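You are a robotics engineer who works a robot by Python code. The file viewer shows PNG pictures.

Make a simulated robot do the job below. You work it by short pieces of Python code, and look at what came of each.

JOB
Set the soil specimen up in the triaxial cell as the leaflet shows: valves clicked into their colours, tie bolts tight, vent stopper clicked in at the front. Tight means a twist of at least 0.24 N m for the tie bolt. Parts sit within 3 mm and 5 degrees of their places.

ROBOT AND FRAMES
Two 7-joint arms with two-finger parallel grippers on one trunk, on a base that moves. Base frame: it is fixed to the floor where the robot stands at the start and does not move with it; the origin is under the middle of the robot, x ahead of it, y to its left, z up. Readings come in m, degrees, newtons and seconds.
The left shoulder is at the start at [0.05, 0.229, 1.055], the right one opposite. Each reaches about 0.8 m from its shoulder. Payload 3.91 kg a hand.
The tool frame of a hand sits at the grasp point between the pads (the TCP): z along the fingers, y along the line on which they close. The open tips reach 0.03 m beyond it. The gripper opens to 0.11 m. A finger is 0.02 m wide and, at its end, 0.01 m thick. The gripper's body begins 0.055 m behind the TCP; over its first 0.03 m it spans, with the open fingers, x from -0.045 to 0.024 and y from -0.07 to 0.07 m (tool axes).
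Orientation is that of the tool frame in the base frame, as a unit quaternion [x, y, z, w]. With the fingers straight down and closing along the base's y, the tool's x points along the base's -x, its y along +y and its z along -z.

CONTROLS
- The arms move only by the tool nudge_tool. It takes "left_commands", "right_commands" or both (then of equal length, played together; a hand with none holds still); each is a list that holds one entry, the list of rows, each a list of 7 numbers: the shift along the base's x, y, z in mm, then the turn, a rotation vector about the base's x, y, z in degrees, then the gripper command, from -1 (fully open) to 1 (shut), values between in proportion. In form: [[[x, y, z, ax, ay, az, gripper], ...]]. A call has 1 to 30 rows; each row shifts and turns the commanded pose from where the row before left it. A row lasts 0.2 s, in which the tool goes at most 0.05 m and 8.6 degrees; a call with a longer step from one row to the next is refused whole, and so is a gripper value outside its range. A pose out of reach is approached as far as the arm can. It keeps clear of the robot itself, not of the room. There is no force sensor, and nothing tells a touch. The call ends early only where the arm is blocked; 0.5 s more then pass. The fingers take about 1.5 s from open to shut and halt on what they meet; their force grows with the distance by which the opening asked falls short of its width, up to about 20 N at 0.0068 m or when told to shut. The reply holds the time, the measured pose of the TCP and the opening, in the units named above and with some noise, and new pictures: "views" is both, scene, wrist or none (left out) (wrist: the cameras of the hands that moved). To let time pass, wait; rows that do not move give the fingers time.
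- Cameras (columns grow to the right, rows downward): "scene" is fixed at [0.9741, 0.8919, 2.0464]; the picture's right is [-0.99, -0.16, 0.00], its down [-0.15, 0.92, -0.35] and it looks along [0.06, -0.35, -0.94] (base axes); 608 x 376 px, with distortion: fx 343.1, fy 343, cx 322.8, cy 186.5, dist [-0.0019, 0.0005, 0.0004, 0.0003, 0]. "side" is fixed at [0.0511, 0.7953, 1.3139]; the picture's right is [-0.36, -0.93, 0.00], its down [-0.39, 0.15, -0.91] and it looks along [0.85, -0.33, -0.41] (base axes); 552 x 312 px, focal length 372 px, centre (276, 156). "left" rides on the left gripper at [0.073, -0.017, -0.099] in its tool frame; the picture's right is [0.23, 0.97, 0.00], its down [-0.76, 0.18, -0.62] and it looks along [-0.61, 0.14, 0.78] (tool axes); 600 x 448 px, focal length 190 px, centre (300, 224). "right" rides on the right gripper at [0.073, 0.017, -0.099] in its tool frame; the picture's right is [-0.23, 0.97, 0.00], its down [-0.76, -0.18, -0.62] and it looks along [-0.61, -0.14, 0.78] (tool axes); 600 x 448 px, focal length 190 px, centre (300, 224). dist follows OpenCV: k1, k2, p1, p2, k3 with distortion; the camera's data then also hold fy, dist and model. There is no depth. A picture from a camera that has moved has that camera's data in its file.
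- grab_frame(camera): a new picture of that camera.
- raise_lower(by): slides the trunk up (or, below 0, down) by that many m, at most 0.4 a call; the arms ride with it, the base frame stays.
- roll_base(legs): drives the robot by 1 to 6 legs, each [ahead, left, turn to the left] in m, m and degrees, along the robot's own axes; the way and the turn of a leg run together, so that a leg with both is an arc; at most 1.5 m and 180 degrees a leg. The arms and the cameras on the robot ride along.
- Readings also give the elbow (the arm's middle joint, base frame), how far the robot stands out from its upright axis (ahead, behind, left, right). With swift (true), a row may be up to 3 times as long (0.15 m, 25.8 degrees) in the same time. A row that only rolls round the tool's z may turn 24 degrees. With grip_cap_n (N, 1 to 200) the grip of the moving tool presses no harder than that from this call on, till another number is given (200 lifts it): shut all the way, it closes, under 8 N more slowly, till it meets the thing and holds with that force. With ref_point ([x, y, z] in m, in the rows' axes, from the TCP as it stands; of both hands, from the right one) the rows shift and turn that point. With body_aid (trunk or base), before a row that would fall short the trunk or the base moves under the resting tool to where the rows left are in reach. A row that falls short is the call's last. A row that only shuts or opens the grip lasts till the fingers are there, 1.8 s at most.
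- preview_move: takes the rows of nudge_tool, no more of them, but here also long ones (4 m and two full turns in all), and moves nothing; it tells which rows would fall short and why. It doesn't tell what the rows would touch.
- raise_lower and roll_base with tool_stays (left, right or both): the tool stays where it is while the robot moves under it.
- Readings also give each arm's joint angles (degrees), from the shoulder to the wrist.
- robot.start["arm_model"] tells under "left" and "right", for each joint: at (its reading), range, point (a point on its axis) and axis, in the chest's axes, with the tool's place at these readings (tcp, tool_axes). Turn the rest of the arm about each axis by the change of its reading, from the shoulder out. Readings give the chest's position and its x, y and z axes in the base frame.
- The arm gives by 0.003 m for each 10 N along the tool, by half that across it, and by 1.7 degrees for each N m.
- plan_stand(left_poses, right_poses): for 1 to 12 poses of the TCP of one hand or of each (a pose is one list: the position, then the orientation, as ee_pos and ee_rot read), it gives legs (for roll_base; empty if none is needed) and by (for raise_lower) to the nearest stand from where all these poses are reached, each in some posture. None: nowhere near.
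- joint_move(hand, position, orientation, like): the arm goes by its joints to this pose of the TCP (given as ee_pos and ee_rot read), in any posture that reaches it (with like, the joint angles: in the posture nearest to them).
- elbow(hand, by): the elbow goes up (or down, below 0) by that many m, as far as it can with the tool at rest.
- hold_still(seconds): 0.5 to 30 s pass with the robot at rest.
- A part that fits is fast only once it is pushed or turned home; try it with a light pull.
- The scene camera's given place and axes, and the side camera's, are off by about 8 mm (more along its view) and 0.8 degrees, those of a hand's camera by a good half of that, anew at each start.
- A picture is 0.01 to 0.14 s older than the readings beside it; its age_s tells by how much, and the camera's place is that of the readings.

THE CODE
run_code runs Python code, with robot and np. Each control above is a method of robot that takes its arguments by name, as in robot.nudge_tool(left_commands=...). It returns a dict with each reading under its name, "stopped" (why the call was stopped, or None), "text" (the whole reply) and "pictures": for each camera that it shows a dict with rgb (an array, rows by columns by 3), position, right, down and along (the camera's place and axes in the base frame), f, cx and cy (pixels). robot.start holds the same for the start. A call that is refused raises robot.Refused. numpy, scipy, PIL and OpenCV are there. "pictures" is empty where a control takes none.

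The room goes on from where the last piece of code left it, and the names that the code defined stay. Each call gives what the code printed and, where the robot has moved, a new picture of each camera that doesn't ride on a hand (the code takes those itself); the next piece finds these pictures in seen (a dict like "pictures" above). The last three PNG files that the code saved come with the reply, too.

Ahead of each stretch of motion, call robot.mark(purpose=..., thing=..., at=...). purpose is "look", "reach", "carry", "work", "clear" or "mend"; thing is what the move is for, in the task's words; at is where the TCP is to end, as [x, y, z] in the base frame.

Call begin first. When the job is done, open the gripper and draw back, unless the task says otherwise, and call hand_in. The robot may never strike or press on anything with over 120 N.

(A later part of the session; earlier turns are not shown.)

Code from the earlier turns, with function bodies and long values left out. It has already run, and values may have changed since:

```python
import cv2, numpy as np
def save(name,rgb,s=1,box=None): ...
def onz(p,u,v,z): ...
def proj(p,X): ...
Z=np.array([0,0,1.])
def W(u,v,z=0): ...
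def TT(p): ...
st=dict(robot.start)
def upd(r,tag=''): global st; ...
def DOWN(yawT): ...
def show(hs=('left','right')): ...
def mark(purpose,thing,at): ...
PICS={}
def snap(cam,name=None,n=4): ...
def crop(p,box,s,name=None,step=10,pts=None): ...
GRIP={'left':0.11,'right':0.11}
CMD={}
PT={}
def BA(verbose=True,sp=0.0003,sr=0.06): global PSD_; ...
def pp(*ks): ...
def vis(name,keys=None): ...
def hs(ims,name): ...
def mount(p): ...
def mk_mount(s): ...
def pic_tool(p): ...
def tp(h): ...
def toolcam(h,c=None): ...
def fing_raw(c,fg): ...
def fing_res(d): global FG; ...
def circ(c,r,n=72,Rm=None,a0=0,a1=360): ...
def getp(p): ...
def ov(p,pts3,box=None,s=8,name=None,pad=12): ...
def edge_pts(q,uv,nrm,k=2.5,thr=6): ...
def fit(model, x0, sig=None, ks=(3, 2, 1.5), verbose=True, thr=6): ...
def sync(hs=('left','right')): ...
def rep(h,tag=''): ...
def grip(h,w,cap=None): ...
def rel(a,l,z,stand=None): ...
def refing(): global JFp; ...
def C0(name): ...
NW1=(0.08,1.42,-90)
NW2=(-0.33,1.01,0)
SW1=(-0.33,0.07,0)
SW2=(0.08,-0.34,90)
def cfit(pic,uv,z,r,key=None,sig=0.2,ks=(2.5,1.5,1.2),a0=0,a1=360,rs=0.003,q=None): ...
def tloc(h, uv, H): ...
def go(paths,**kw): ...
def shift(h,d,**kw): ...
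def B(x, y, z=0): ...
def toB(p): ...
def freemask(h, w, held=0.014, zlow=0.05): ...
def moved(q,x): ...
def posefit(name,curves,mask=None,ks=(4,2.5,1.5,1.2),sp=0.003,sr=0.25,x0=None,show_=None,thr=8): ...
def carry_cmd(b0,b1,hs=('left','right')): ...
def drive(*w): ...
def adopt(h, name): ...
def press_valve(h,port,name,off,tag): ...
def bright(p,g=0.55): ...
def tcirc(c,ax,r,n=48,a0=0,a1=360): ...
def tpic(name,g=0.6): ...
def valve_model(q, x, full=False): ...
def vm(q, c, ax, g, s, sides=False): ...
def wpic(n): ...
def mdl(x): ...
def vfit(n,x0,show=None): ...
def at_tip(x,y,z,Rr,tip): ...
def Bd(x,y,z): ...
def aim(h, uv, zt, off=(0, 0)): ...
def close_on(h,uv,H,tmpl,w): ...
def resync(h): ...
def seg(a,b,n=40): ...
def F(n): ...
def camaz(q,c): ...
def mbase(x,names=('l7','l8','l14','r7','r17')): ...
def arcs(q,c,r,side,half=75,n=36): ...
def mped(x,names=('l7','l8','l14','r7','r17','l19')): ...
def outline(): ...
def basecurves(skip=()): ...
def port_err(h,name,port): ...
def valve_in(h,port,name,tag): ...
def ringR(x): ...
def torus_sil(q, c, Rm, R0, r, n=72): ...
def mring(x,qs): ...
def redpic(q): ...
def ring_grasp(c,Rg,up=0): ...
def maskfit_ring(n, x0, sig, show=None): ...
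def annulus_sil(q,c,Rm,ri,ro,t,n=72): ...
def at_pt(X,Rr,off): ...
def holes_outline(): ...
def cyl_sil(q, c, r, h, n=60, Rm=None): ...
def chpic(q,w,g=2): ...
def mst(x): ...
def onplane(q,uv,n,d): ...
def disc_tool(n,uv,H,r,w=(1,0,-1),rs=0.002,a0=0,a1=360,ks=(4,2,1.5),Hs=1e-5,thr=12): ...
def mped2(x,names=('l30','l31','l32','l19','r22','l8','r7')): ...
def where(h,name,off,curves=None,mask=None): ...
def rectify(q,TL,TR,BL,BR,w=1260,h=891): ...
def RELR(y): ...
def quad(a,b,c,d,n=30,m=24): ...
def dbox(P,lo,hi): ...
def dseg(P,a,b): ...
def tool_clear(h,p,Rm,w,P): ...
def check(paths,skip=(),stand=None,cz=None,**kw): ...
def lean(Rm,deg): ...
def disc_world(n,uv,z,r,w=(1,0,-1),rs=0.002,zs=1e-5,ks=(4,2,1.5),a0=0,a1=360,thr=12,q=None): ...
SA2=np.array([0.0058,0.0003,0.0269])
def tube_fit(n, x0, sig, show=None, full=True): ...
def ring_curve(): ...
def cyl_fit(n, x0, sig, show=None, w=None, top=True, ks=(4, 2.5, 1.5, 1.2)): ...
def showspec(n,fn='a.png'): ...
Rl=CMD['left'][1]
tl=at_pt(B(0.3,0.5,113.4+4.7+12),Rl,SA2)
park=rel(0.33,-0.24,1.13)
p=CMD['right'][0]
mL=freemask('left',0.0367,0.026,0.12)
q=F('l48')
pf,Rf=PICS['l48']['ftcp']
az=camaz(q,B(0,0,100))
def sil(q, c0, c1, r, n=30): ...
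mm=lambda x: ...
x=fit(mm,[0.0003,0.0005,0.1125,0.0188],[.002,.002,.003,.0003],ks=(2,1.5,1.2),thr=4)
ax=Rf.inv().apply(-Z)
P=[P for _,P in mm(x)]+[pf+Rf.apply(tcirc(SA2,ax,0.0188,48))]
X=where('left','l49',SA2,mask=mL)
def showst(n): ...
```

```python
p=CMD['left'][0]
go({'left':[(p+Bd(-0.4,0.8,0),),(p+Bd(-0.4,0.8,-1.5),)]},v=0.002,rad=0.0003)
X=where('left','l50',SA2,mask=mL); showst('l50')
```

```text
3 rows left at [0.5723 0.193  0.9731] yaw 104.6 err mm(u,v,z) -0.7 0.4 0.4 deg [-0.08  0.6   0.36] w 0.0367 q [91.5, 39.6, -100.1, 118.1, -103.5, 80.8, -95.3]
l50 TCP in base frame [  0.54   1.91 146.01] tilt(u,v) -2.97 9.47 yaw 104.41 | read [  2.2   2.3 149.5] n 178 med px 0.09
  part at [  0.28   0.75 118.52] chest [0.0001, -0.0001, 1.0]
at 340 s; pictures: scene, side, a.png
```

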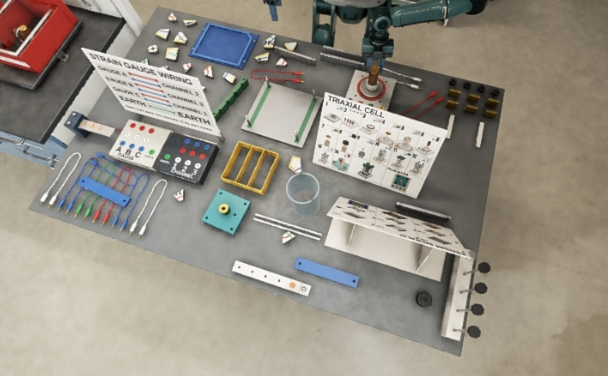

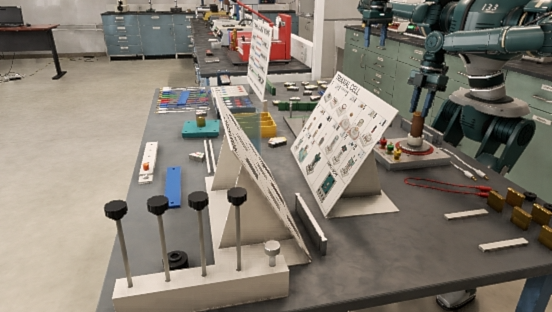

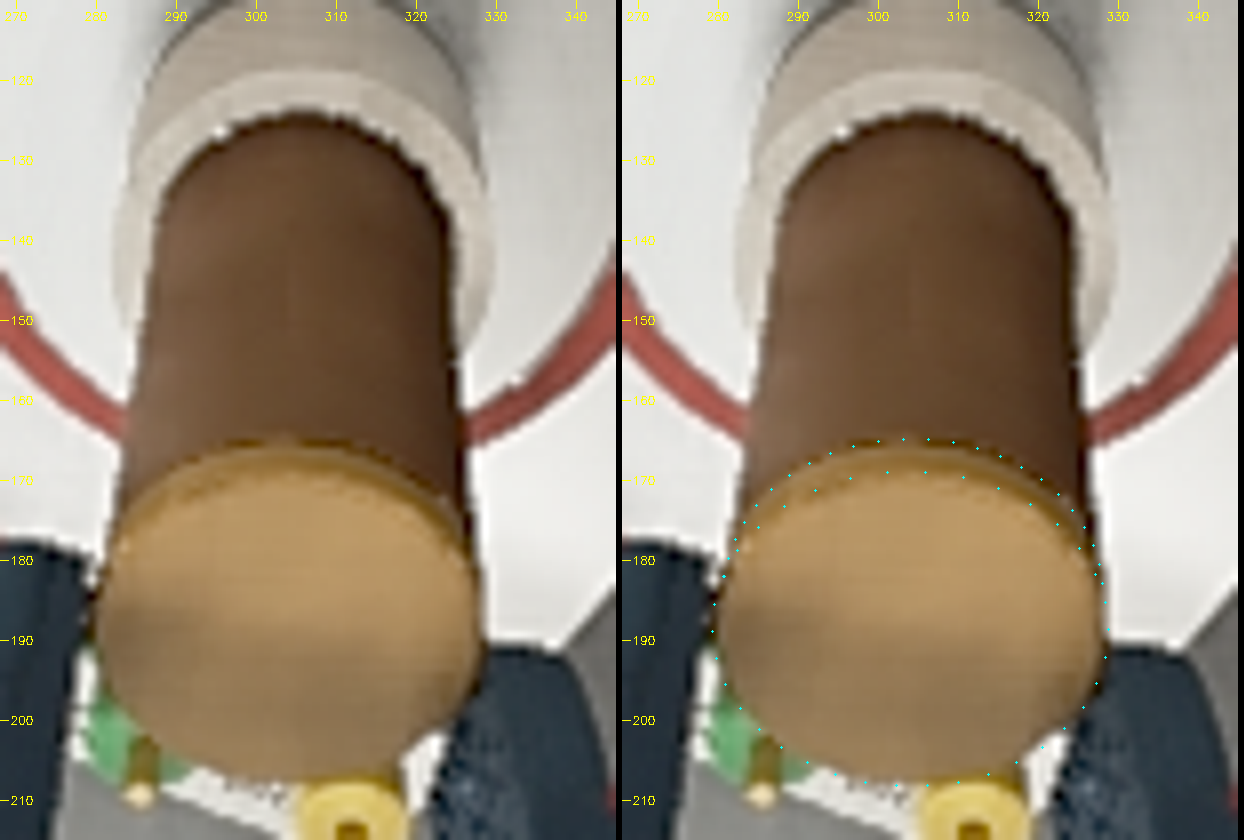

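```python
mark('clear','upper porous stone',rel(0.33,0.24,1.13))
grip('left',0.056)
shift('left',Z*0.02,v=0.02)
mL2=freemask('left',0.056,0.026,0.14)
X=where('left','l51',SA2,mask=mL2)
q=F('l51'); x,o=disc_world('l51',proj(q,B(0.2,0.5,118.3)),B(0,0,118.3)[2],0.0186,w=None,q=q,ks=(2,1.5,1.2),thr=5,rs=0.0004,zs=0.0005); print(toB(x[:3]))
hs([crop(bright(q,0.6),(268,90,345,195),8),ov(bright(q,0.6),[circ(x[:3],x[3],36),circ(B(0.2,0.5,113),0.0184,24,a0=az-80,a1=az+80)],(268,90,345,195),8)],'a.png')
```

```text
grip left at [0.5724 0.192  0.9724] yaw 104.5 err mm(u,v,z) -0.6 -0.6 -0.2 deg [-0.13  0.47  0.31] w 0.0557 q [91.4, 39.6, -100.2, 118.1, -103.6, 80.7, -95.2]
3 rows left at [0.5722 0.1922 0.9913] yaw 104.6 err mm(u,v,z) -0.9 -0.4 -1.4 deg [-0.11  0.5   0.36] w 0.0557 q [93.3, 40.1, -98.6, 118.6, -101.0, 82.5, -95.8]
l51 TCP in base frame [ -0.3    1.37 164.21] tilt(u,v) -2.89 9.51 yaw 104.39 | read [  2.    1.5 167.7] n 176 med px 0.08
  part at [ -0.54   0.23 136.72] chest [0.0, 0.0, 1.0]
l51 world [0.5722 0.1906 0.9449] r 18.55 tool [ 9.54 -0.07 45.42]
[  0.1128   0.942  118.2907]
at 341 s; pictures: scene, side, a.png
```

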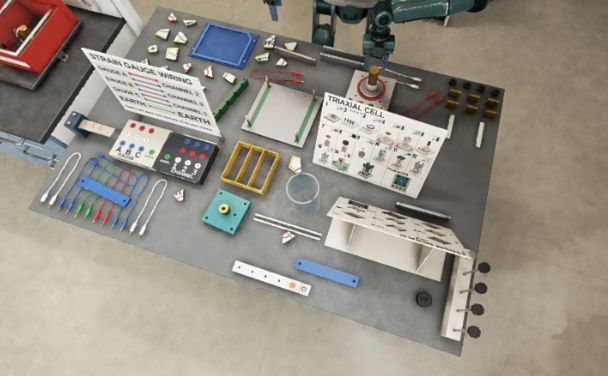

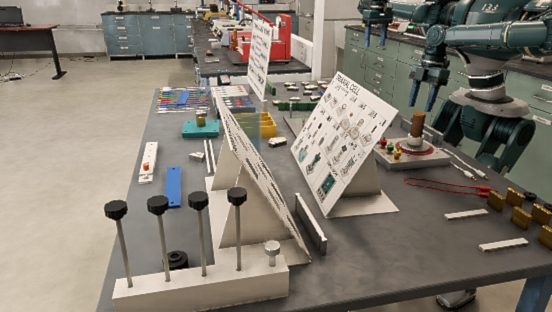

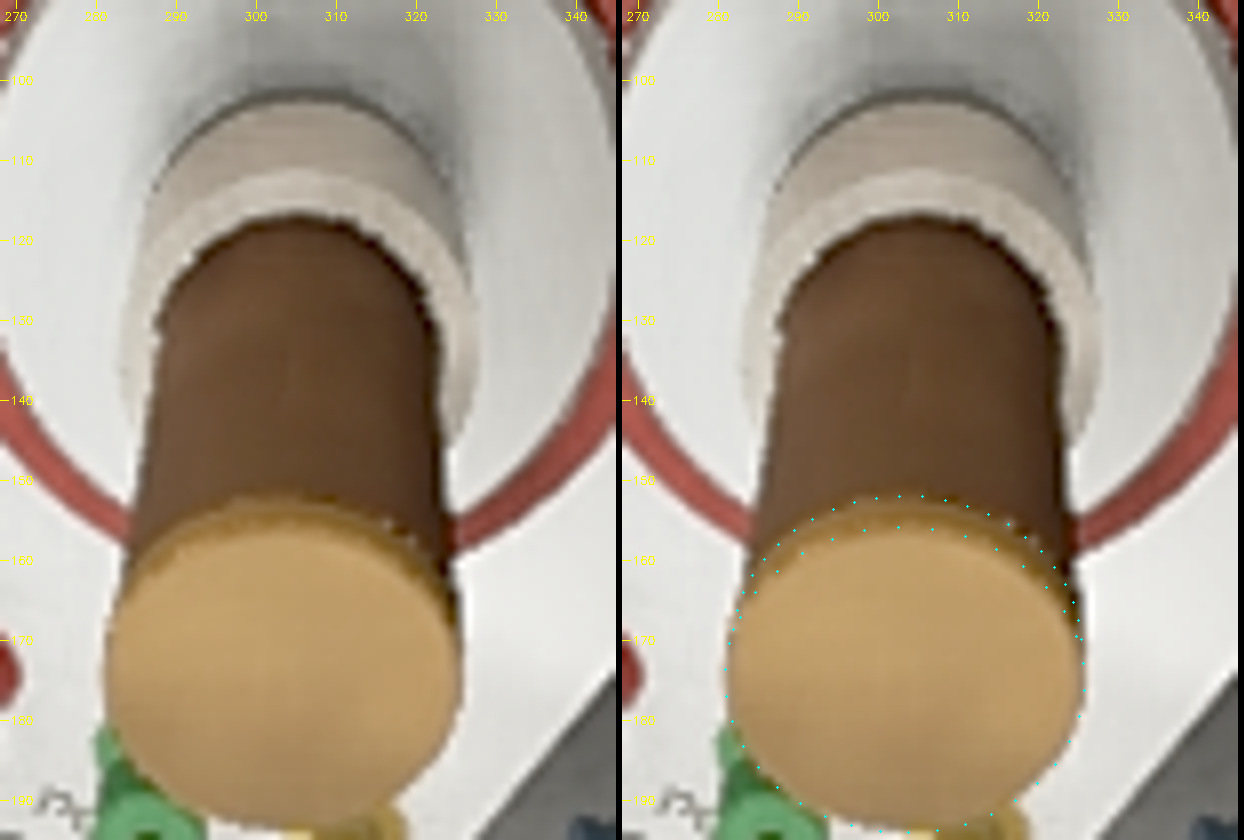

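```python
def views(X,maxd=0.6):
    out=[]
    for k,p in PICS.items():
        if p.get('cam') not in('left','right'): continue
        q=C0(k); d=(X-q['position']); 
        if d@q['along']<0.02: continue
        uv=proj(q,X)
        if 5<uv[0]<595 and 5<uv[1]<290 and np.linalg.norm(d)<maxd: out.append((round(float(np.linalg.norm(d)),3),k,uv.round(0)))
    return sorted(out,key=lambda t:t[0])
BALL=W(0.578,1.040,0.812); CAP=PT['cap']
print(views(BALL)[:8]); print(views(CAP)[:8]); print(views(W(0.73,0.74,0.87))[:8]); print(views(PT['boss'])[:8])
def cropat(k,X,hw,s):
    q=C0(k); uv=proj(q,X).round().astype(int); H,Wd=q['rgb'].shape[:2]
    return crop(bright(q,0.7),(max(uv[0]-hw,0),max(uv[1]-hw,0),min(uv[0]+hw,Wd),min(uv[1]+hw,H)),s)
vb=views(BALL); hs([cropat(k,BALL,35,8) for _,k,_ in vb[:3]],'a.png')
vc=views(CAP); hs([cropat(k,CAP,30,8) for _,k,_ in vc[:2]]+[cropat('D9',CAP,25,9)],'b.png')
```

```text
[(0.212, 'r19', array([317., 265.])), (0.212, 'r20', array([316., 265.])), (0.253, 'r18', array([308., 230.])), (0.273, 'r5', array([322., 267.])), (0.299, 'r2', array([320., 247.])), (0.415, 'r21', array([294.,  71.])), (0.494, 'r1', array([284., 109.]))]
[(0.547, 'l42', array([353., 227.])), (0.562, 'r21', array([360., 236.]))]
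[(0.566, 'r1', array([365., 217.])), (0.584, 'l1', array([225., 192.]))]
[(0.293, 'l15', array([131., 246.])), (0.318, 'l5', array([130., 288.])), (0.34, 'l2', array([149., 261.])), (0.416, 'l18', array([178.,  63.])), (0.522, 'l1', array([309., 163.])), (0.586, 'r1', array([457., 153.]))]
at 341 s; pictures: a.png, b.png
```

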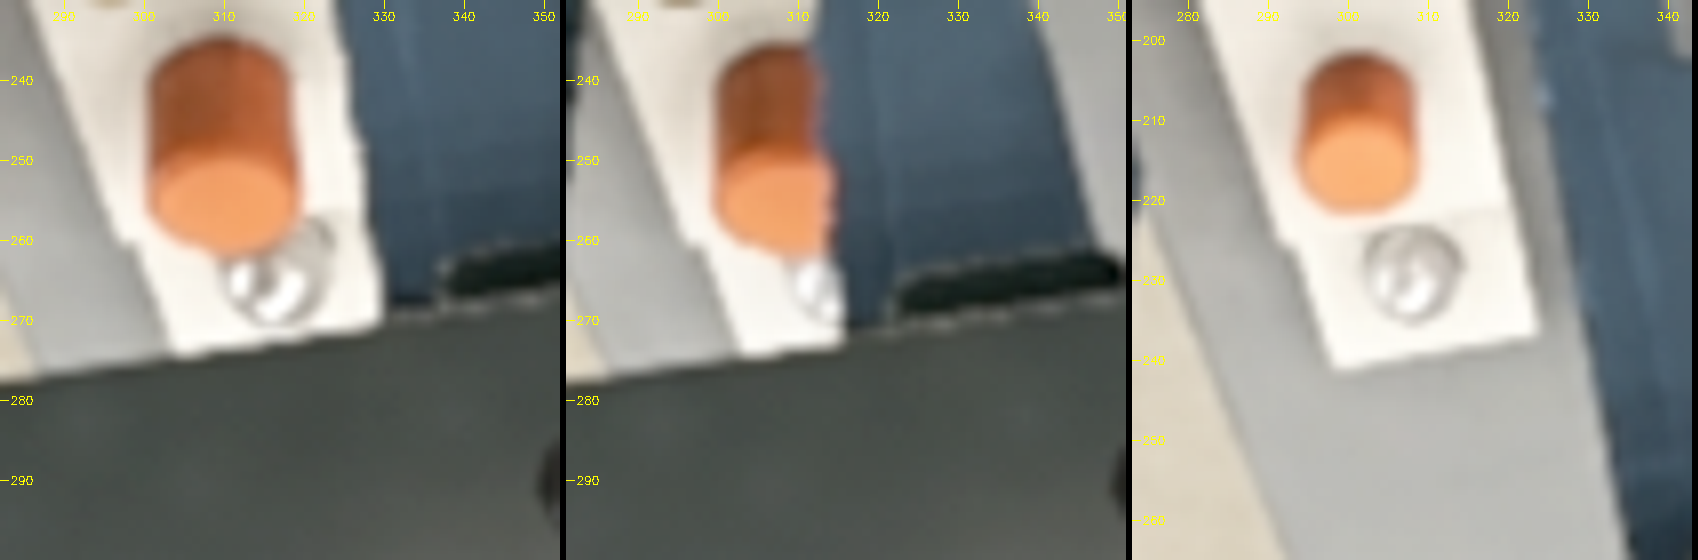

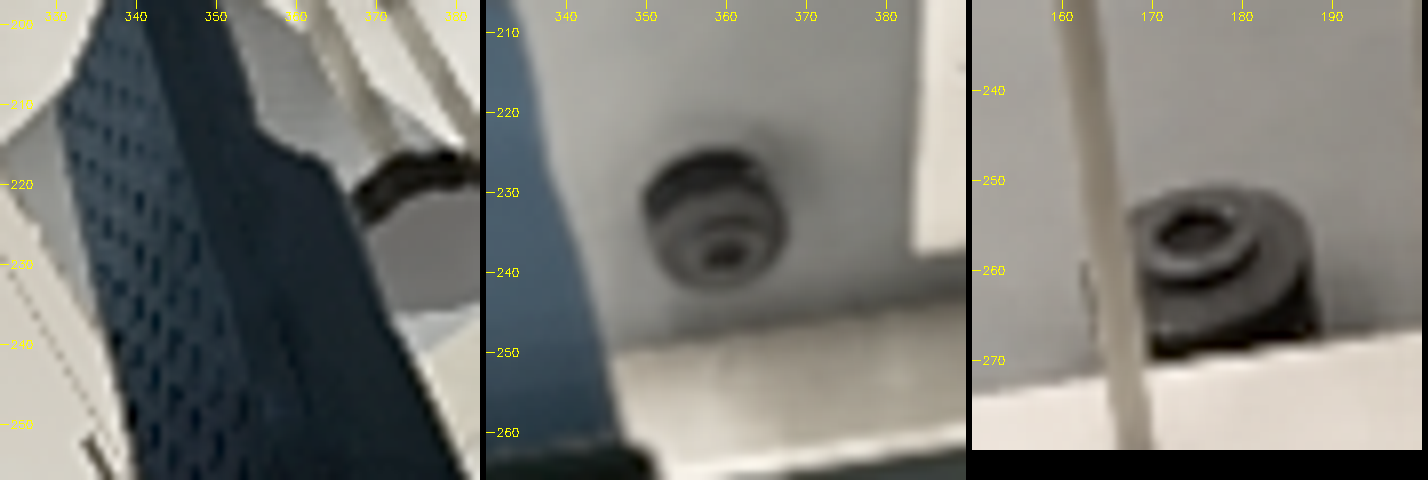

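```python
cz=st['chest position'][2]
sv=dict(CMD); sg=dict(GRIP)
for stand in [(0.40,1.34,-90),(0.46,1.34,-90),(0.50,1.36,-90)]:
    CMD['left']=(rel(0.33,0.24,1.13,stand),DOWN(0)); CMD['right']=(rel(0.33,-0.24,1.13,stand),DOWN(180))
    print(stand)
    for yr in (180,165,195):
        check({'right':[(W(0.20,0.95,1.0),DOWN(yr),0.075),(W(0.1845,0.947,0.835),DOWN(yr),0.075)]},stand=stand,cz=cz)
    check({'left':[(W(0.578,1.04,0.92),DOWN(0),0.03),(W(0.578,1.04,0.837),DOWN(0),0.03)]},stand=stand,cz=cz)
CMD.update(sv)
```

```text
(0.4, 1.34, -90)
right ik err 0 end q [  71.   51. -100.  109. -111.   71.  -27.] elbow [-0.057  1.092  1.13 ] [((np.float64(-0.001), 2.0), ('knob4', 'fore')), ((np.float64(0.003), 2.0), ('knob3', 'fore')), ((np.float64(0.037), 2.0), ('knob3', 'wrist')), ((np.float64(0.04), 2.0), ('knob2', 'fore')), ((np.float64(0.045), 1.5), ('knob3', 'body')), ((np.float64(0.046), 1.5), ('knob2', 'body'))]
right ik err 0 end q [  71.   51. -100.  109. -111.   71.  -12.] elbow [-0.057  1.092  1.13 ] [((np.float64(-0.001), 2.0), ('knob4', 'fore')), ((np.float64(0.003), 2.0), ('knob3', 'fore')), ((np.float64(0.037), 2.0), ('knob3', 'wrist')), ((np.float64(0.04), 1.5), ('knob2', 'body')), ((np.float64(0.04), 2.0), ('knob2', 'fore')), ((np.float64(0.043), 1.5), ('knob3', 'body'))]
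right ik err 0 end q [  71.   51. -100.  109. -111.   71.  -42.] elbow [-0.057  1.092  1.13 ] [((np.float64(-0.001), 2.0), ('knob4', 'fore')), ((np.float64(0.003), 2.0), ('knob3', 'fore')), ((np.float64(0.037), 2.0), ('knob3', 'wrist')), ((np.float64(0.04), 2.0), ('knob2', 'fore')), ((np.float64(0.041), 1.5), ('knob3', 'body')), ((np.float64(0.043), 1.5), ('knob4', 'body'))]
left ik err 0 end q [  78.   49. -116.  127. -119.   68.   -5.] elbow [0.85  1.079 1.148] []
(0.46, 1.34, -90)
right ik err 0 end q [  70.   60. -100.  108. -109.   68.  -37.] elbow [-0.026  1.127  1.142] [((np.float64(0.004), 2.0), ('knob4', 'fore')), ((np.float64(0.013), 2.0), ('knob3', 'fore')), ((np.float64(0.037), 2.0), ('knob3', 'wrist')), ((np.float64(0.045), 1.5), ('knob3', 'body')), ((np.float64(0.046), 1.5), ('knob2', 'body')), ((np.float64(0.046), 2.0), ('fin2', 'finger'))]
right ik err 0 end q [  70.   60. -100.  108. -109.   68.  -22.] elbow [-0.026  1.127  1.142] [((np.float64(0.004), 2.0), ('knob4', 'fore')), ((np.float64(0.013), 2.0), ('knob3', 'fore')), ((np.float64(0.037), 2.0), ('knob3', 'wrist')), ((np.float64(0.04), 1.5), ('knob2', 'body')), ((np.float64(0.043), 1.5), ('knob3', 'body')), ((np.float64(0.046), 1.2), ('leaf2', 'body'))]
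right ik err 0 end q [  70.   60. -100.  108. -109.   68.  -52.] elbow [-0.026  1.127  1.142] [((np.float64(0.004), 2.0), ('knob4', 'fore')), ((np.float64(0.013), 2.0), ('knob3', 'fore')), ((np.float64(0.037), 2.0), ('knob3', 'wrist')), ((np.float64(0.041), 1.5), ('knob3', 'body')), ((np.float64(0.043), 1.5), ('knob4', 'body')), ((np.float64(0.046), 1.2), ('leaf2', 'body'))]
left ik err 0 end q [  79.   36. -116.  123. -117.   69.    5.] elbow [0.855 1.034 1.144] []
(0.5, 1.36, -90)
right ik err 0 end q [  71.   62.  -99.  102. -105.   67.  -46.] elbow [0.007 1.157 1.147] [((np.float64(0.009), 2.0), ('knob4', 'fore')), ((np.float64(0.021), 2.0), ('knob3', 'fore')), ((np.float64(0.037), 2.0), ('knob3', 'wrist')), ((np.float64(0.045), 1.5), ('knob3', 'body')), ((np.float64(0.046), 1.5), ('knob2', 'body')), ((np.float64(0.046), 2.0), ('fin2', 'finger'))]
right ik err 0 end q [  71.   62.  -99.  102. -105.   67.  -31.] elbow [0.007 1.157 1.147] [((np.float64(0.009), 2.0), ('knob4', 'fore')), ((np.float64(0.021), 2.0), ('knob3', 'fore')), ((np.float64(0.037), 2.0), ('knob3', 'wrist')), ((np.float64(0.04), 1.5), ('knob2', 'body')), ((np.float64(0.043), 1.5), ('knob3', 'body')), ((np.float64(0.046), 1.2), ('leaf2', 'body'))]
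right ik err 0 end q [  69.   62.  -97.  102. -106.   68.  -61.] elbow [0.007 1.159 1.143] [((np.float64(0.008), 2.0), ('knob4', 'fore')), ((np.float64(0.02), 2.0), ('knob3', 'fore')), ((np.float64(0.037), 2.0), ('knob3', 'wrist')), ((np.float64(0.041), 1.5), ('knob3', 'body')), ((np.float64(0.043), 1.5), ('knob4', 'body')), ((np.float64(0.046), 1.2), ('leaf2', 'body'))]
left ik err 0 end q [  79.   27. -114.  116. -113.   69.    5.] elbow [0.856 1.033 1.142] []
at 341 s; pictures: none, as the robot has not moved
```

```python
for stand in [(0.58,1.34,-90),(0.64,1.34,-90),(0.60,1.30,-100),(0.60,1.36,-105)]:
  for cz_ in (1.2,1.27):
    CMD['left']=(rel(0.33,0.24,cz_-0.07,stand),DOWN(stand[2]+90)); CMD['right']=(rel(0.33,-0.24,cz_-0.07,stand),DOWN(stand[2]-90))
    print(stand,cz_)
    check({'right':[(W(0.22,0.97,1.0),DOWN(180),0.075),(W(0.1845,0.947,0.835),DOWN(180),0.075)]},stand=stand,cz=cz_,skip=('fin2','leaf2'))
    check({'left':[(W(0.578,1.04,0.92),DOWN(0),0.03),(W(0.578,1.04,0.837),DOWN(0),0.03)]},stand=stand,cz=cz_)
CMD.update(sv)
```

```text
(0.58, 1.34, -90) 1.2
right ik err 0 end q [  72.   73. -100.  101. -102.   64.  -58.] elbow [0.061 1.185 1.161] [((np.float64(0.022), 2.0), ('knob4', 'fore')), ((np.float64(0.031), 2.0), ('knob3', 'fore')), ((np.float64(0.037), 2.0), ('knob3', 'wrist')), ((np.float64(0.051), 2.0), ('knob2', 'wrist')), ((np.float64(0.052), 2.0), ('knob2', 'fore')), ((np.float64(0.054), 1.6), ('knob3', 'body'))]
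left ik err 0 end q [  81.   11. -115.  110. -109.   69.   15.] elbow [0.851 0.988 1.142] []
(0.58, 1.34, -90) 1.27
right ik err 0 end q [  65.   66. -104.   92. -104.   54.  -59.] elbow [0.076 1.162 1.205] [((np.float64(0.033), 2.0), ('knob3', 'fore')), ((np.float64(0.033), 2.0), ('knob4', 'fore')), ((np.float64(0.037), 2.0), ('knob3', 'wrist')), ((np.float64(0.051), 2.0), ('knob2', 'wrist')), ((np.float64(0.052), 2.0), ('knob2', 'fore')), ((np.float64(0.054), 1.6), ('knob3', 'body'))]
left ik err 0 end q [  72.    9. -119.  101. -116.   64.   12.] elbow [0.842 1.    1.164] []
(0.64, 1.34, -90) 1.2
right ik err 0 end q [  72.   76. -100.   94.  -97.   62.  -70.] elbow [0.115 1.203 1.167] [((np.float64(0.033), 2.0), ('knob4', 'fore')), ((np.float64(0.036), 2.0), ('knob3', 'fore')), ((np.float64(0.037), 2.0), ('knob3', 'wrist')), ((np.float64(0.051), 2.0), ('knob2', 'wrist')), ((np.float64(0.052), 2.0), ('knob2', 'fore')), ((np.float64(0.054), 1.6), ('knob3', 'body'))]
left ik err 0 end q [  81.   -0. -114.  100. -104.   68.   15.] elbow [0.85  0.985 1.143] []
(0.64, 1.34, -90) 1.27
right ik err 0 end q [  65.   69. -104.   84.  -97.   52.  -71.] elbow [0.128 1.176 1.211] [((np.float64(0.037), 2.0), ('knob3', 'fore')), ((np.float64(0.037), 2.0), ('knob3', 'wrist')), ((np.float64(0.042), 2.0), ('knob4', 'fore')), ((np.float64(0.051), 2.0), ('knob2', 'wrist')), ((np.float64(0.052), 2.0), ('knob2', 'fore')), ((np.float64(0.054), 1.6), ('knob3', 'body'))]
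left ik err 0 end q [  71.   -1. -117.   92. -112.   65.   12.] elbow [0.845 1.001 1.16 ] []
(0.6, 1.3, -100) 1.2
right ik err 0 end q [  72.   65.  -99.   99. -103.   66.  -62.] elbow [0.074 1.197 1.15 ] [((np.float64(0.022), 2.0), ('knob4', 'fore')), ((np.float64(0.032), 2.0), ('knob3', 'fore')), ((np.float64(0.037), 2.0), ('knob3', 'wrist')), ((np.float64(0.051), 2.0), ('knob2', 'wrist')), ((np.float64(0.052), 2.0), ('knob2', 'fore')), ((np.float64(0.054), 1.6), ('knob3', 'body'))]
left ik err 0 end q [  79.   15. -116.  120. -115.   71.   32.] elbow [0.827 0.908 1.132] []
(0.6, 1.3, -100) 1.27
right ik err 0 end q [  64.   59. -101.   90. -106.   58.  -63.] elbow [0.087 1.179 1.189] [((np.float64(0.031), 2.0), ('knob4', 'fore')), ((np.float64(0.034), 2.0), ('knob3', 'fore')), ((np.float64(0.037), 2.0), ('knob3', 'wrist')), ((np.float64(0.051), 2.0), ('knob2', 'wrist')), ((np.float64(0.052), 2.0), ('knob2', 'fore')), ((np.float64(0.054), 1.6), ('knob3', 'body'))]
left ik err 0 end q [  69.   14. -119.  110. -124.   68.   28.] elbow [0.827 0.925 1.15 ] []
(0.6, 1.36, -105) 1.2
right ik err 0 end q [ 72.  47. -95.  80. -99.  70. -70.] elbow [0.105 1.218 1.129] [((np.float64(0.026), 2.0), ('knob4', 'fore')), ((np.float64(0.035), 2.0), ('knob3', 'fore')), ((np.float64(0.037), 2.0), ('knob3', 'wrist')), ((np.float64(0.051), 2.0), ('knob2', 'wrist')), ((np.float64(0.052), 2.0), ('knob2', 'fore')), ((np.float64(0.054), 1.6), ('knob3', 'body'))]
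left ik err 0 end q [  81.   24. -116.  116. -112.   68.   23.] elbow [0.838 0.948 1.146] []
(0.6, 1.36, -105) 1.27
right ik err 0 end q [  65.   42.  -96.   70. -101.   63.  -73.] elbow [0.124 1.206 1.165] [((np.float64(0.035), 2.0), ('knob4', 'fore')), ((np.float64(0.036), 2.0), ('knob3', 'fore')), ((np.float64(0.037), 2.0), ('knob3', 'wrist')), ((np.float64(0.051), 2.0), ('knob2', 'wrist')), ((np.float64(0.052), 2.0), ('knob2', 'fore')), ((np.float64(0.054), 1.6), ('knob3', 'body'))]
left ik err 0 end q [  71.   22. -117.  107. -119.   64.   21.] elbow [0.832 0.961 1.166] []
at 341 s; pictures: none, as the robot has not moved
```

```python
p=CMD['left'][0]
go({'left':[(p+Z*0.05,None,0.056),(rel(0.33,0.24,1.13),RELR(90),0.04)]},settle=0,rad=0.03)
N2=(0.64,1.35,-90)
mark('reach','top cap',W(0.1845,0.947,0.835))
z0=st['chest position'][2]; upd(robot.raise_lower(by=0.06)); dz=st['chest position'][2]-z0
for h in CMD: CMD[h]=(CMD[h][0]+Z*dz,CMD[h][1])
drive(SW2,SW1,NW2,NW1,N2)
for h in CMD: print(h,((CMD[h][0]-tp(h)[0])*1e3).round(1)); resync(h)
snap('right','r41',4); snap('left','l52',4)
save('a.png',PICS['r41']['rgb'],2); save('b.png',PICS['l52']['rgb'],2)
```

```text
14 rows left at [0.4805 0.0938 1.1288] yaw -170.1 err mm(u,v,z) -1.3 -1.1 -1.2 deg [-0.56 -0.26  0.23] w 0.0443 q [110.2, 63.7, -88.3, 127.5, -70.0, 100.1, -24.3]
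legs [[-0.0909, 0.705, -9.7], [0.0, 0.644, -90.0], [0.0, 0.94, 0.0], [0.0, 0.644, -90.0], [0.07, 0.56, 0.0]]
t=376.9 base T [0.6557 1.3149] hd -91.9 chest z 1.2665
left T [0.8838 0.9733 1.1894] yaw -1.9 zaxis(u,v) -0.1 0.5 w 0.0404 q [111.4, 63.7, -89.7, 127.6, -69.9, 99.5, -24.5] elb [1.149  1.1041 1.3235]
right T [0.3996 0.9929 1.1885] yaw 178.5 zaxis(u,v) -0.1 -0.1 w 0.0619 q [102.3, 65.7, -79.0, 128.8, -71.8, 103.8, -24.6] elb [0.1498 1.1387 1.2997]
left [1.6 3.8 3.3]
right [ 5.1 -1.9  2.5]
at 377 s; pictures: scene, side, a.png, b.png
```

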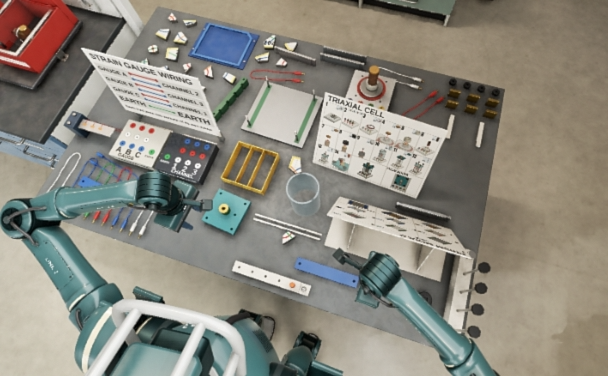

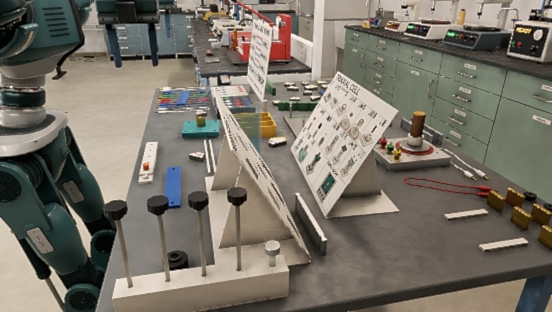

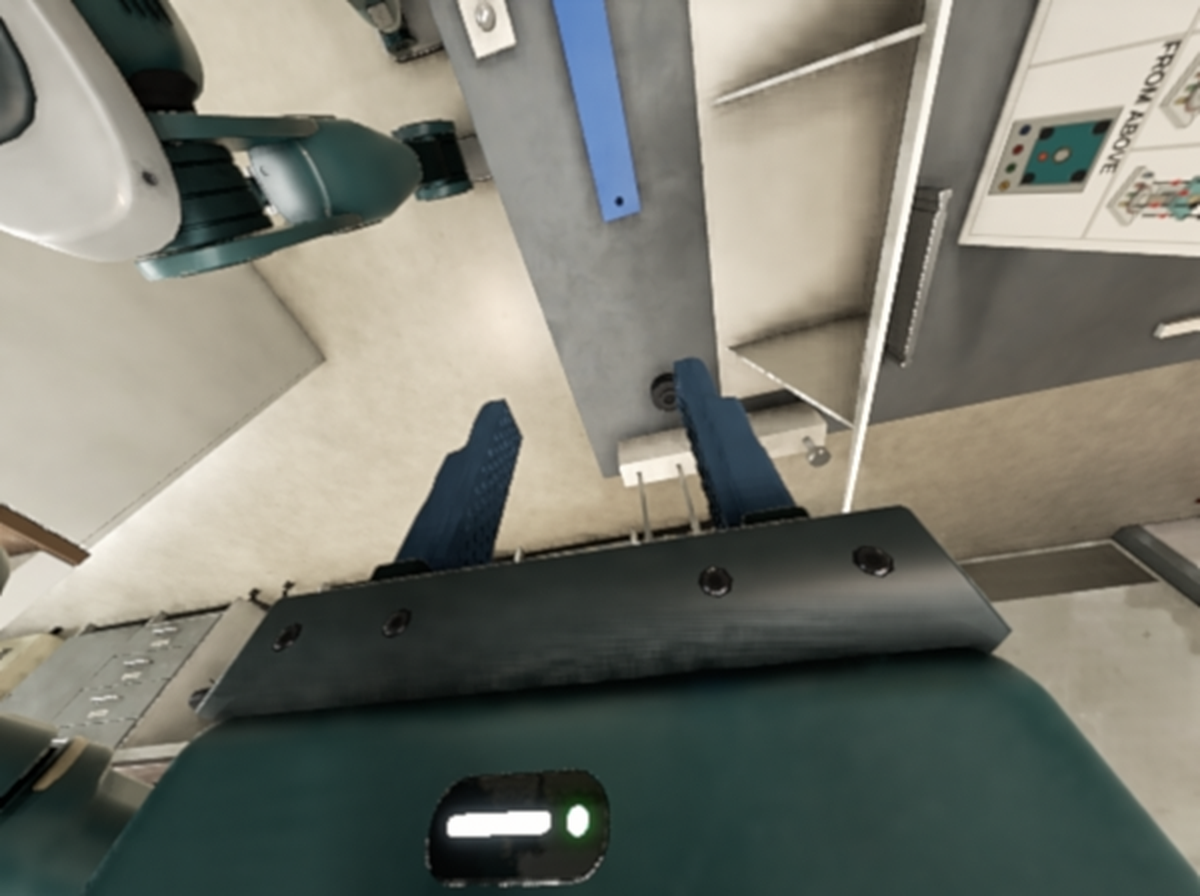

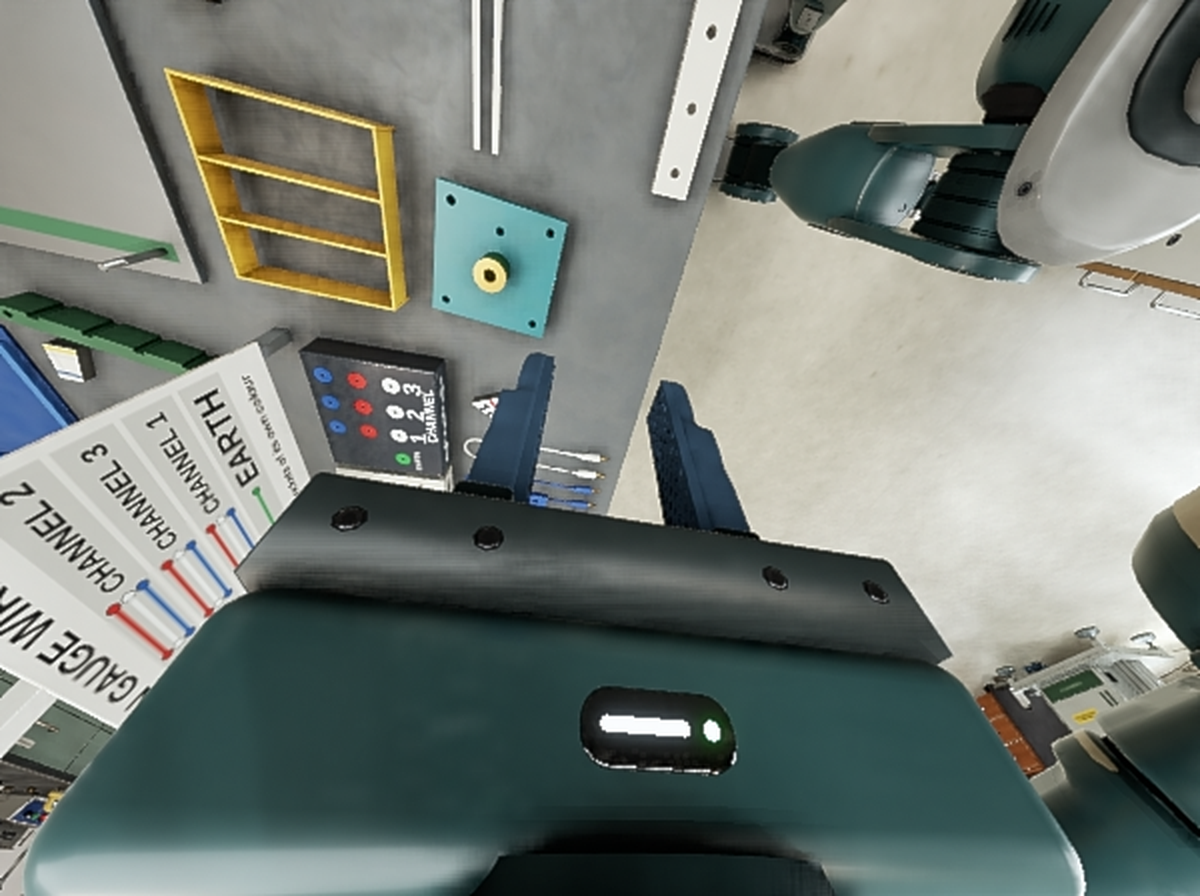

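```python
pathR={'right':[(W(0.215,0.96,1.02),DOWN(180),0.07),(W(0.1845,0.947,0.93),DOWN(180),0.07),(W(0.1845,0.947,0.885),DOWN(180),0.07)]}
pathL={'left':[(W(0.60,1.03,0.98),DOWN(0),0.032),(W(0.578,1.04,0.875),DOWN(0),0.032)]}
check(pathR); check(pathL)
check({'right':pathR['right']+[(W(0.1845,0.947,0.835),)]})
go({**pathR,**pathL},pv=True)
```

```text
right ik err 0 end q [  69.   76. -101.   93.  -98.   59.  -72.] elbow [0.126 1.198 1.23 ] [((np.float64(0.038), 2.4), ('knob3', 'body')), ((np.float64(0.039), 2.4), ('knob2', 'body')), ((np.float64(0.041), 2.4), ('knob4', 'body')), ((np.float64(0.046), 3.0), ('knob3', 'wrist')), ((np.float64(0.051), 1.9), ('leaf2', 'body')), ((np.float64(0.056), 3.0), ('knob3', 'fore'))]
left ik err 0 end q [  75.   -2. -115.   99. -110.   69.   20.] elbow [0.846 0.962 1.178] []
right ik err 0 end q [  63.   71. -102.   87.  -98.   53.  -73.] elbow [0.134 1.179 1.209] [((np.float64(0.037), 4.0), ('knob3', 'fore')), ((np.float64(0.037), 4.0), ('knob3', 'wrist')), ((np.float64(0.038), 2.4), ('knob3', 'body')), ((np.float64(0.039), 2.4), ('knob2', 'body')), ((np.float64(0.041), 2.4), ('knob4', 'body')), ((np.float64(0.042), 4.0), ('knob4', 'fore'))]
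13 rows every row is in reach
at 377 s; pictures: scene, side
```

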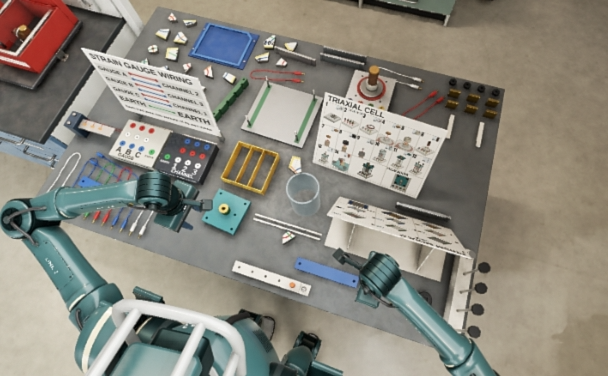

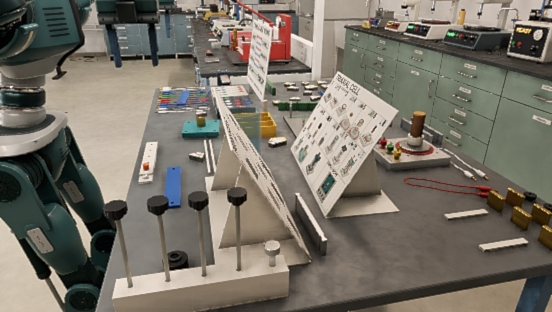

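```python
mark('reach','top cap',W(0.1845,0.947,0.835))
go({**pathR,**pathL},v=0.038)
snap('right','r42',5); snap('left','l53',5); show()
save('a.png',bright(PICS['r42'],0.7)['rgb'],2); save('b.png',PICS['l53']['rgb'],2)
hs([cropat('r42',W(0.1845,0.947,0.82),40,8),cropat('l53',BALL,40,8)],'c.png')
```

```text
14 rows right at [0.1842 0.9476 0.8847] yaw -179.6 err mm(u,v,z) -0.3 0.6 -0.3 deg [-0.   -0.05  0.39] w 0.0715 q [65.7, 76.6, -97.2, 93.3, -98.4, 59.8, -72.9]
14 rows left at [0.5754 1.0392 0.8737] yaw -0.1 err mm(u,v,z) -2.6 -0.8 -1.3 deg [ 0.6   0.12 -0.15] w 0.0317 q [74.5, -2.1, -114.9, 98.7, -109.8, 69.1, 19.5]
t=380.7 base T [0.6555 1.3149] hd -91.9 chest z 1.2682
left T [0.5749 1.0385 0.8746] yaw -0.3 zaxis(u,v) -0.1 0.4 w 0.0317 q [74.5, -2.1, -114.9, 98.7, -109.8, 69.1, 19.5] elb [0.8446 0.96   1.1763]
right T [0.1836 0.9468 0.8849] yaw -179.6 zaxis(u,v) -0.1 -0.0 w 0.0715 q [65.7, 76.6, -97.2, 93.3, -98.4, 59.8, -72.9] elb [0.1258 1.1956 1.2305]
at 381 s; pictures: scene, side, a.png, b.png, c.png
```

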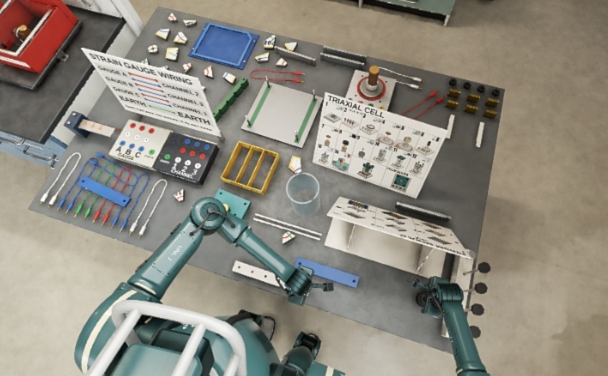

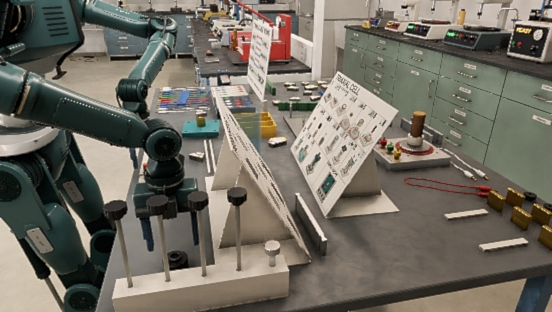

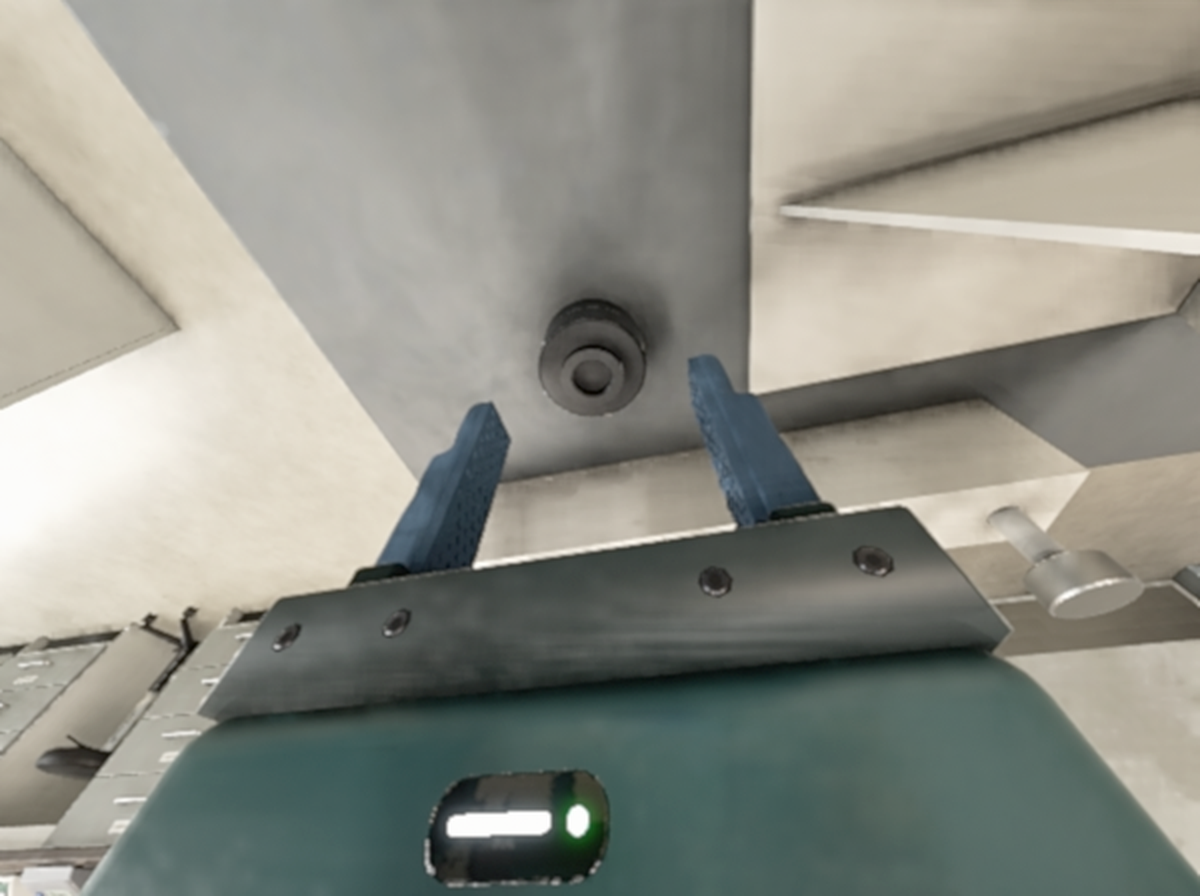

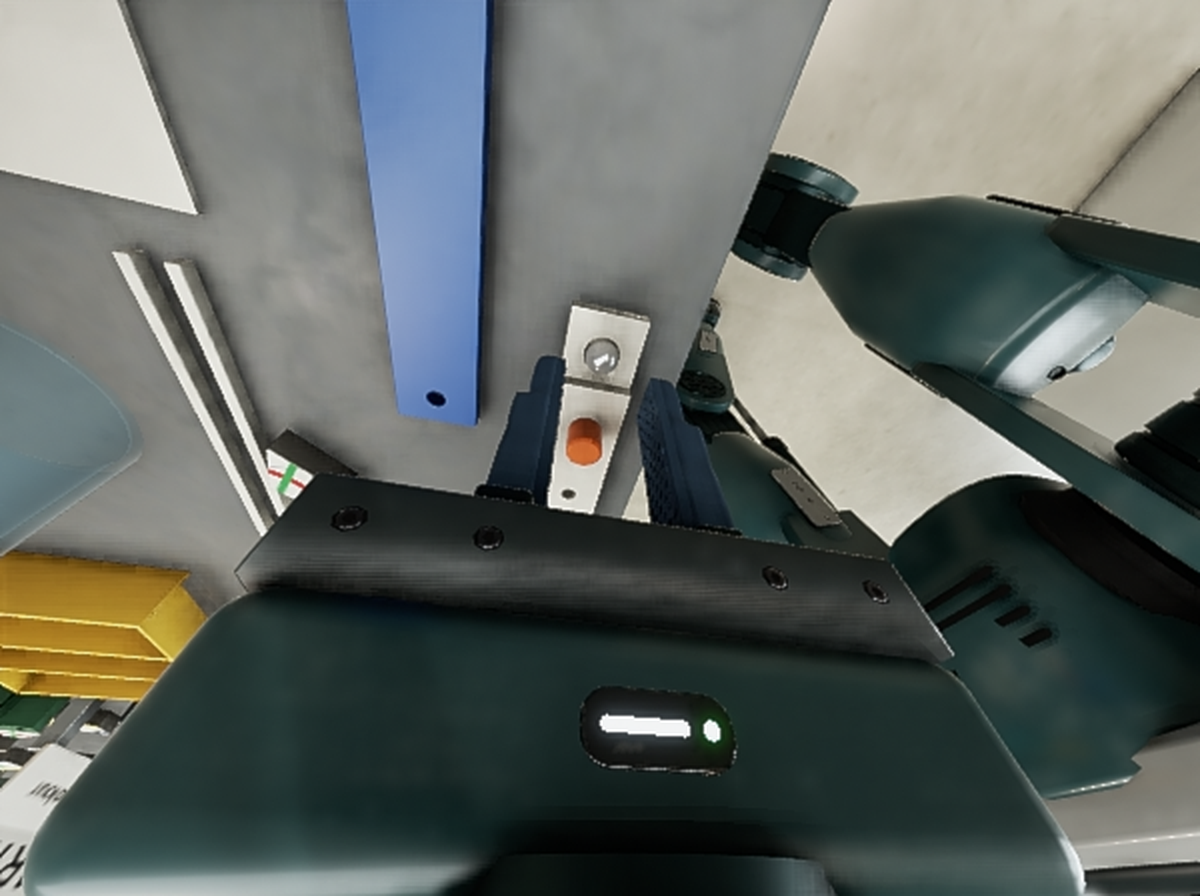

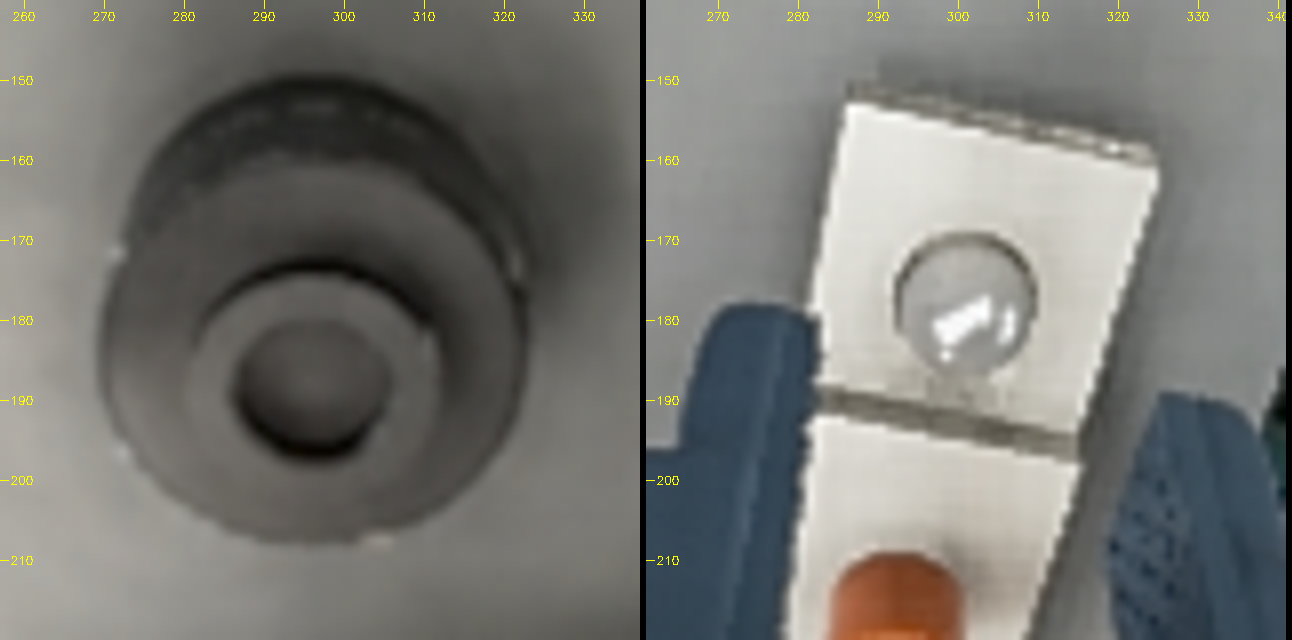

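```python
q=bright(C0('r42'),0.6); c0=onz(q,296,184,0.822); az=camaz(q,c0)
def capm(x):
    c=np.array([x[0],x[1],0]); 
    return [(q,circ(c+Z*x[2],x[3],40,a0=az-70,a1=az+70)),(q,circ(c+Z*x[4],x[3],72)),(q,circ(c+Z*x[5],x[6],48)),(q,circ(c+Z*x[5],x[7],36))]
xcap=fit(capm,[c0[0],c0[1],0.800,0.024,0.822,0.828,0.0135,0.0085],[.01,.01,1e-5,.003,.005,.005,.002,.002],ks=(3,2,1.5,1.2),thr=3)
print(TT([xcap[0],xcap[1],0]),(xcap[2:]*1e3).round(2))
i1=ov(q,[P for _,P in capm(xcap)],None,9)
p,Rm=pic_tool(PICS['r42']); print('cap top in tool',(Rm.inv().apply([xcap[0],xcap[1],xcap[4]]-p)*1e3).round(1))
q2=C0('l53')
def sphere(q,c,r,n=40,a0=0,a1=360):
    d=c-q['position']; L=np.linalg.norm(d); d=d/L; e1=q['right']-d*(q['right']@d); e1/=np.linalg.norm(e1); e2=np.cross(d,e1)
    a=np.radians(np.linspace(a0,a1,n,endpoint=(a1-a0<360))); return c-d*r*r/L+r*np.sqrt(1-r*r/L/L)*(np.cos(a)[:,None]*e1+np.sin(a)[:,None]*e2)
for k,(u_,v_) in dict(W1=(286,152.7),W2=(325,161.5),E1=(282.5,188),E2=(315.3,194.8)).items():
    print(k,[TT(onz(q2,u_,v_,z)).round(4) for z in (0.804,0.806)])
print('step top',[TT(onz(q2,*uv,0.8145)).round(4) for uv in((282,191.3),(315.5,198))],'foot',TT(onz(q2,324.6,159,0.8)).round(4),TT(onz(q2,286.5,150.5,0.8)).round(4))
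hs([i1,crop(q2,(280,145,330,205),10)],'a.png')
```

```text
fit n [39, 58, 44, 36] rms 0.63 sd [0.13 0.07 0.01 0.1  0.37 0.3  0.06 0.07]
[0.1818 0.9488 0.    ] [800.    24.12 824.59 830.58  13.7    8.59]
cap top in tool [-2.5 -1.2 60.1]
W1 [array([0.5591, 1.0221, 0.804 ]), array([0.5585, 1.022 , 0.806 ])]
W2 [array([0.5589, 1.0584, 0.804 ]), array([0.5582, 1.058 , 0.806 ])]
E1 [array([0.5944, 1.0251, 0.804 ]), array([0.5933, 1.025 , 0.806 ])]
E2 [array([0.5946, 1.0595, 0.804 ]), array([0.5935, 1.059 , 0.806 ])]
step top [array([0.5923, 1.0249, 0.8145]), array([0.5923, 1.0582, 0.8145])] foot [0.5581 1.0582 0.8   ] [0.5585 1.0222 0.8   ]
at 381 s; pictures: a.png
```

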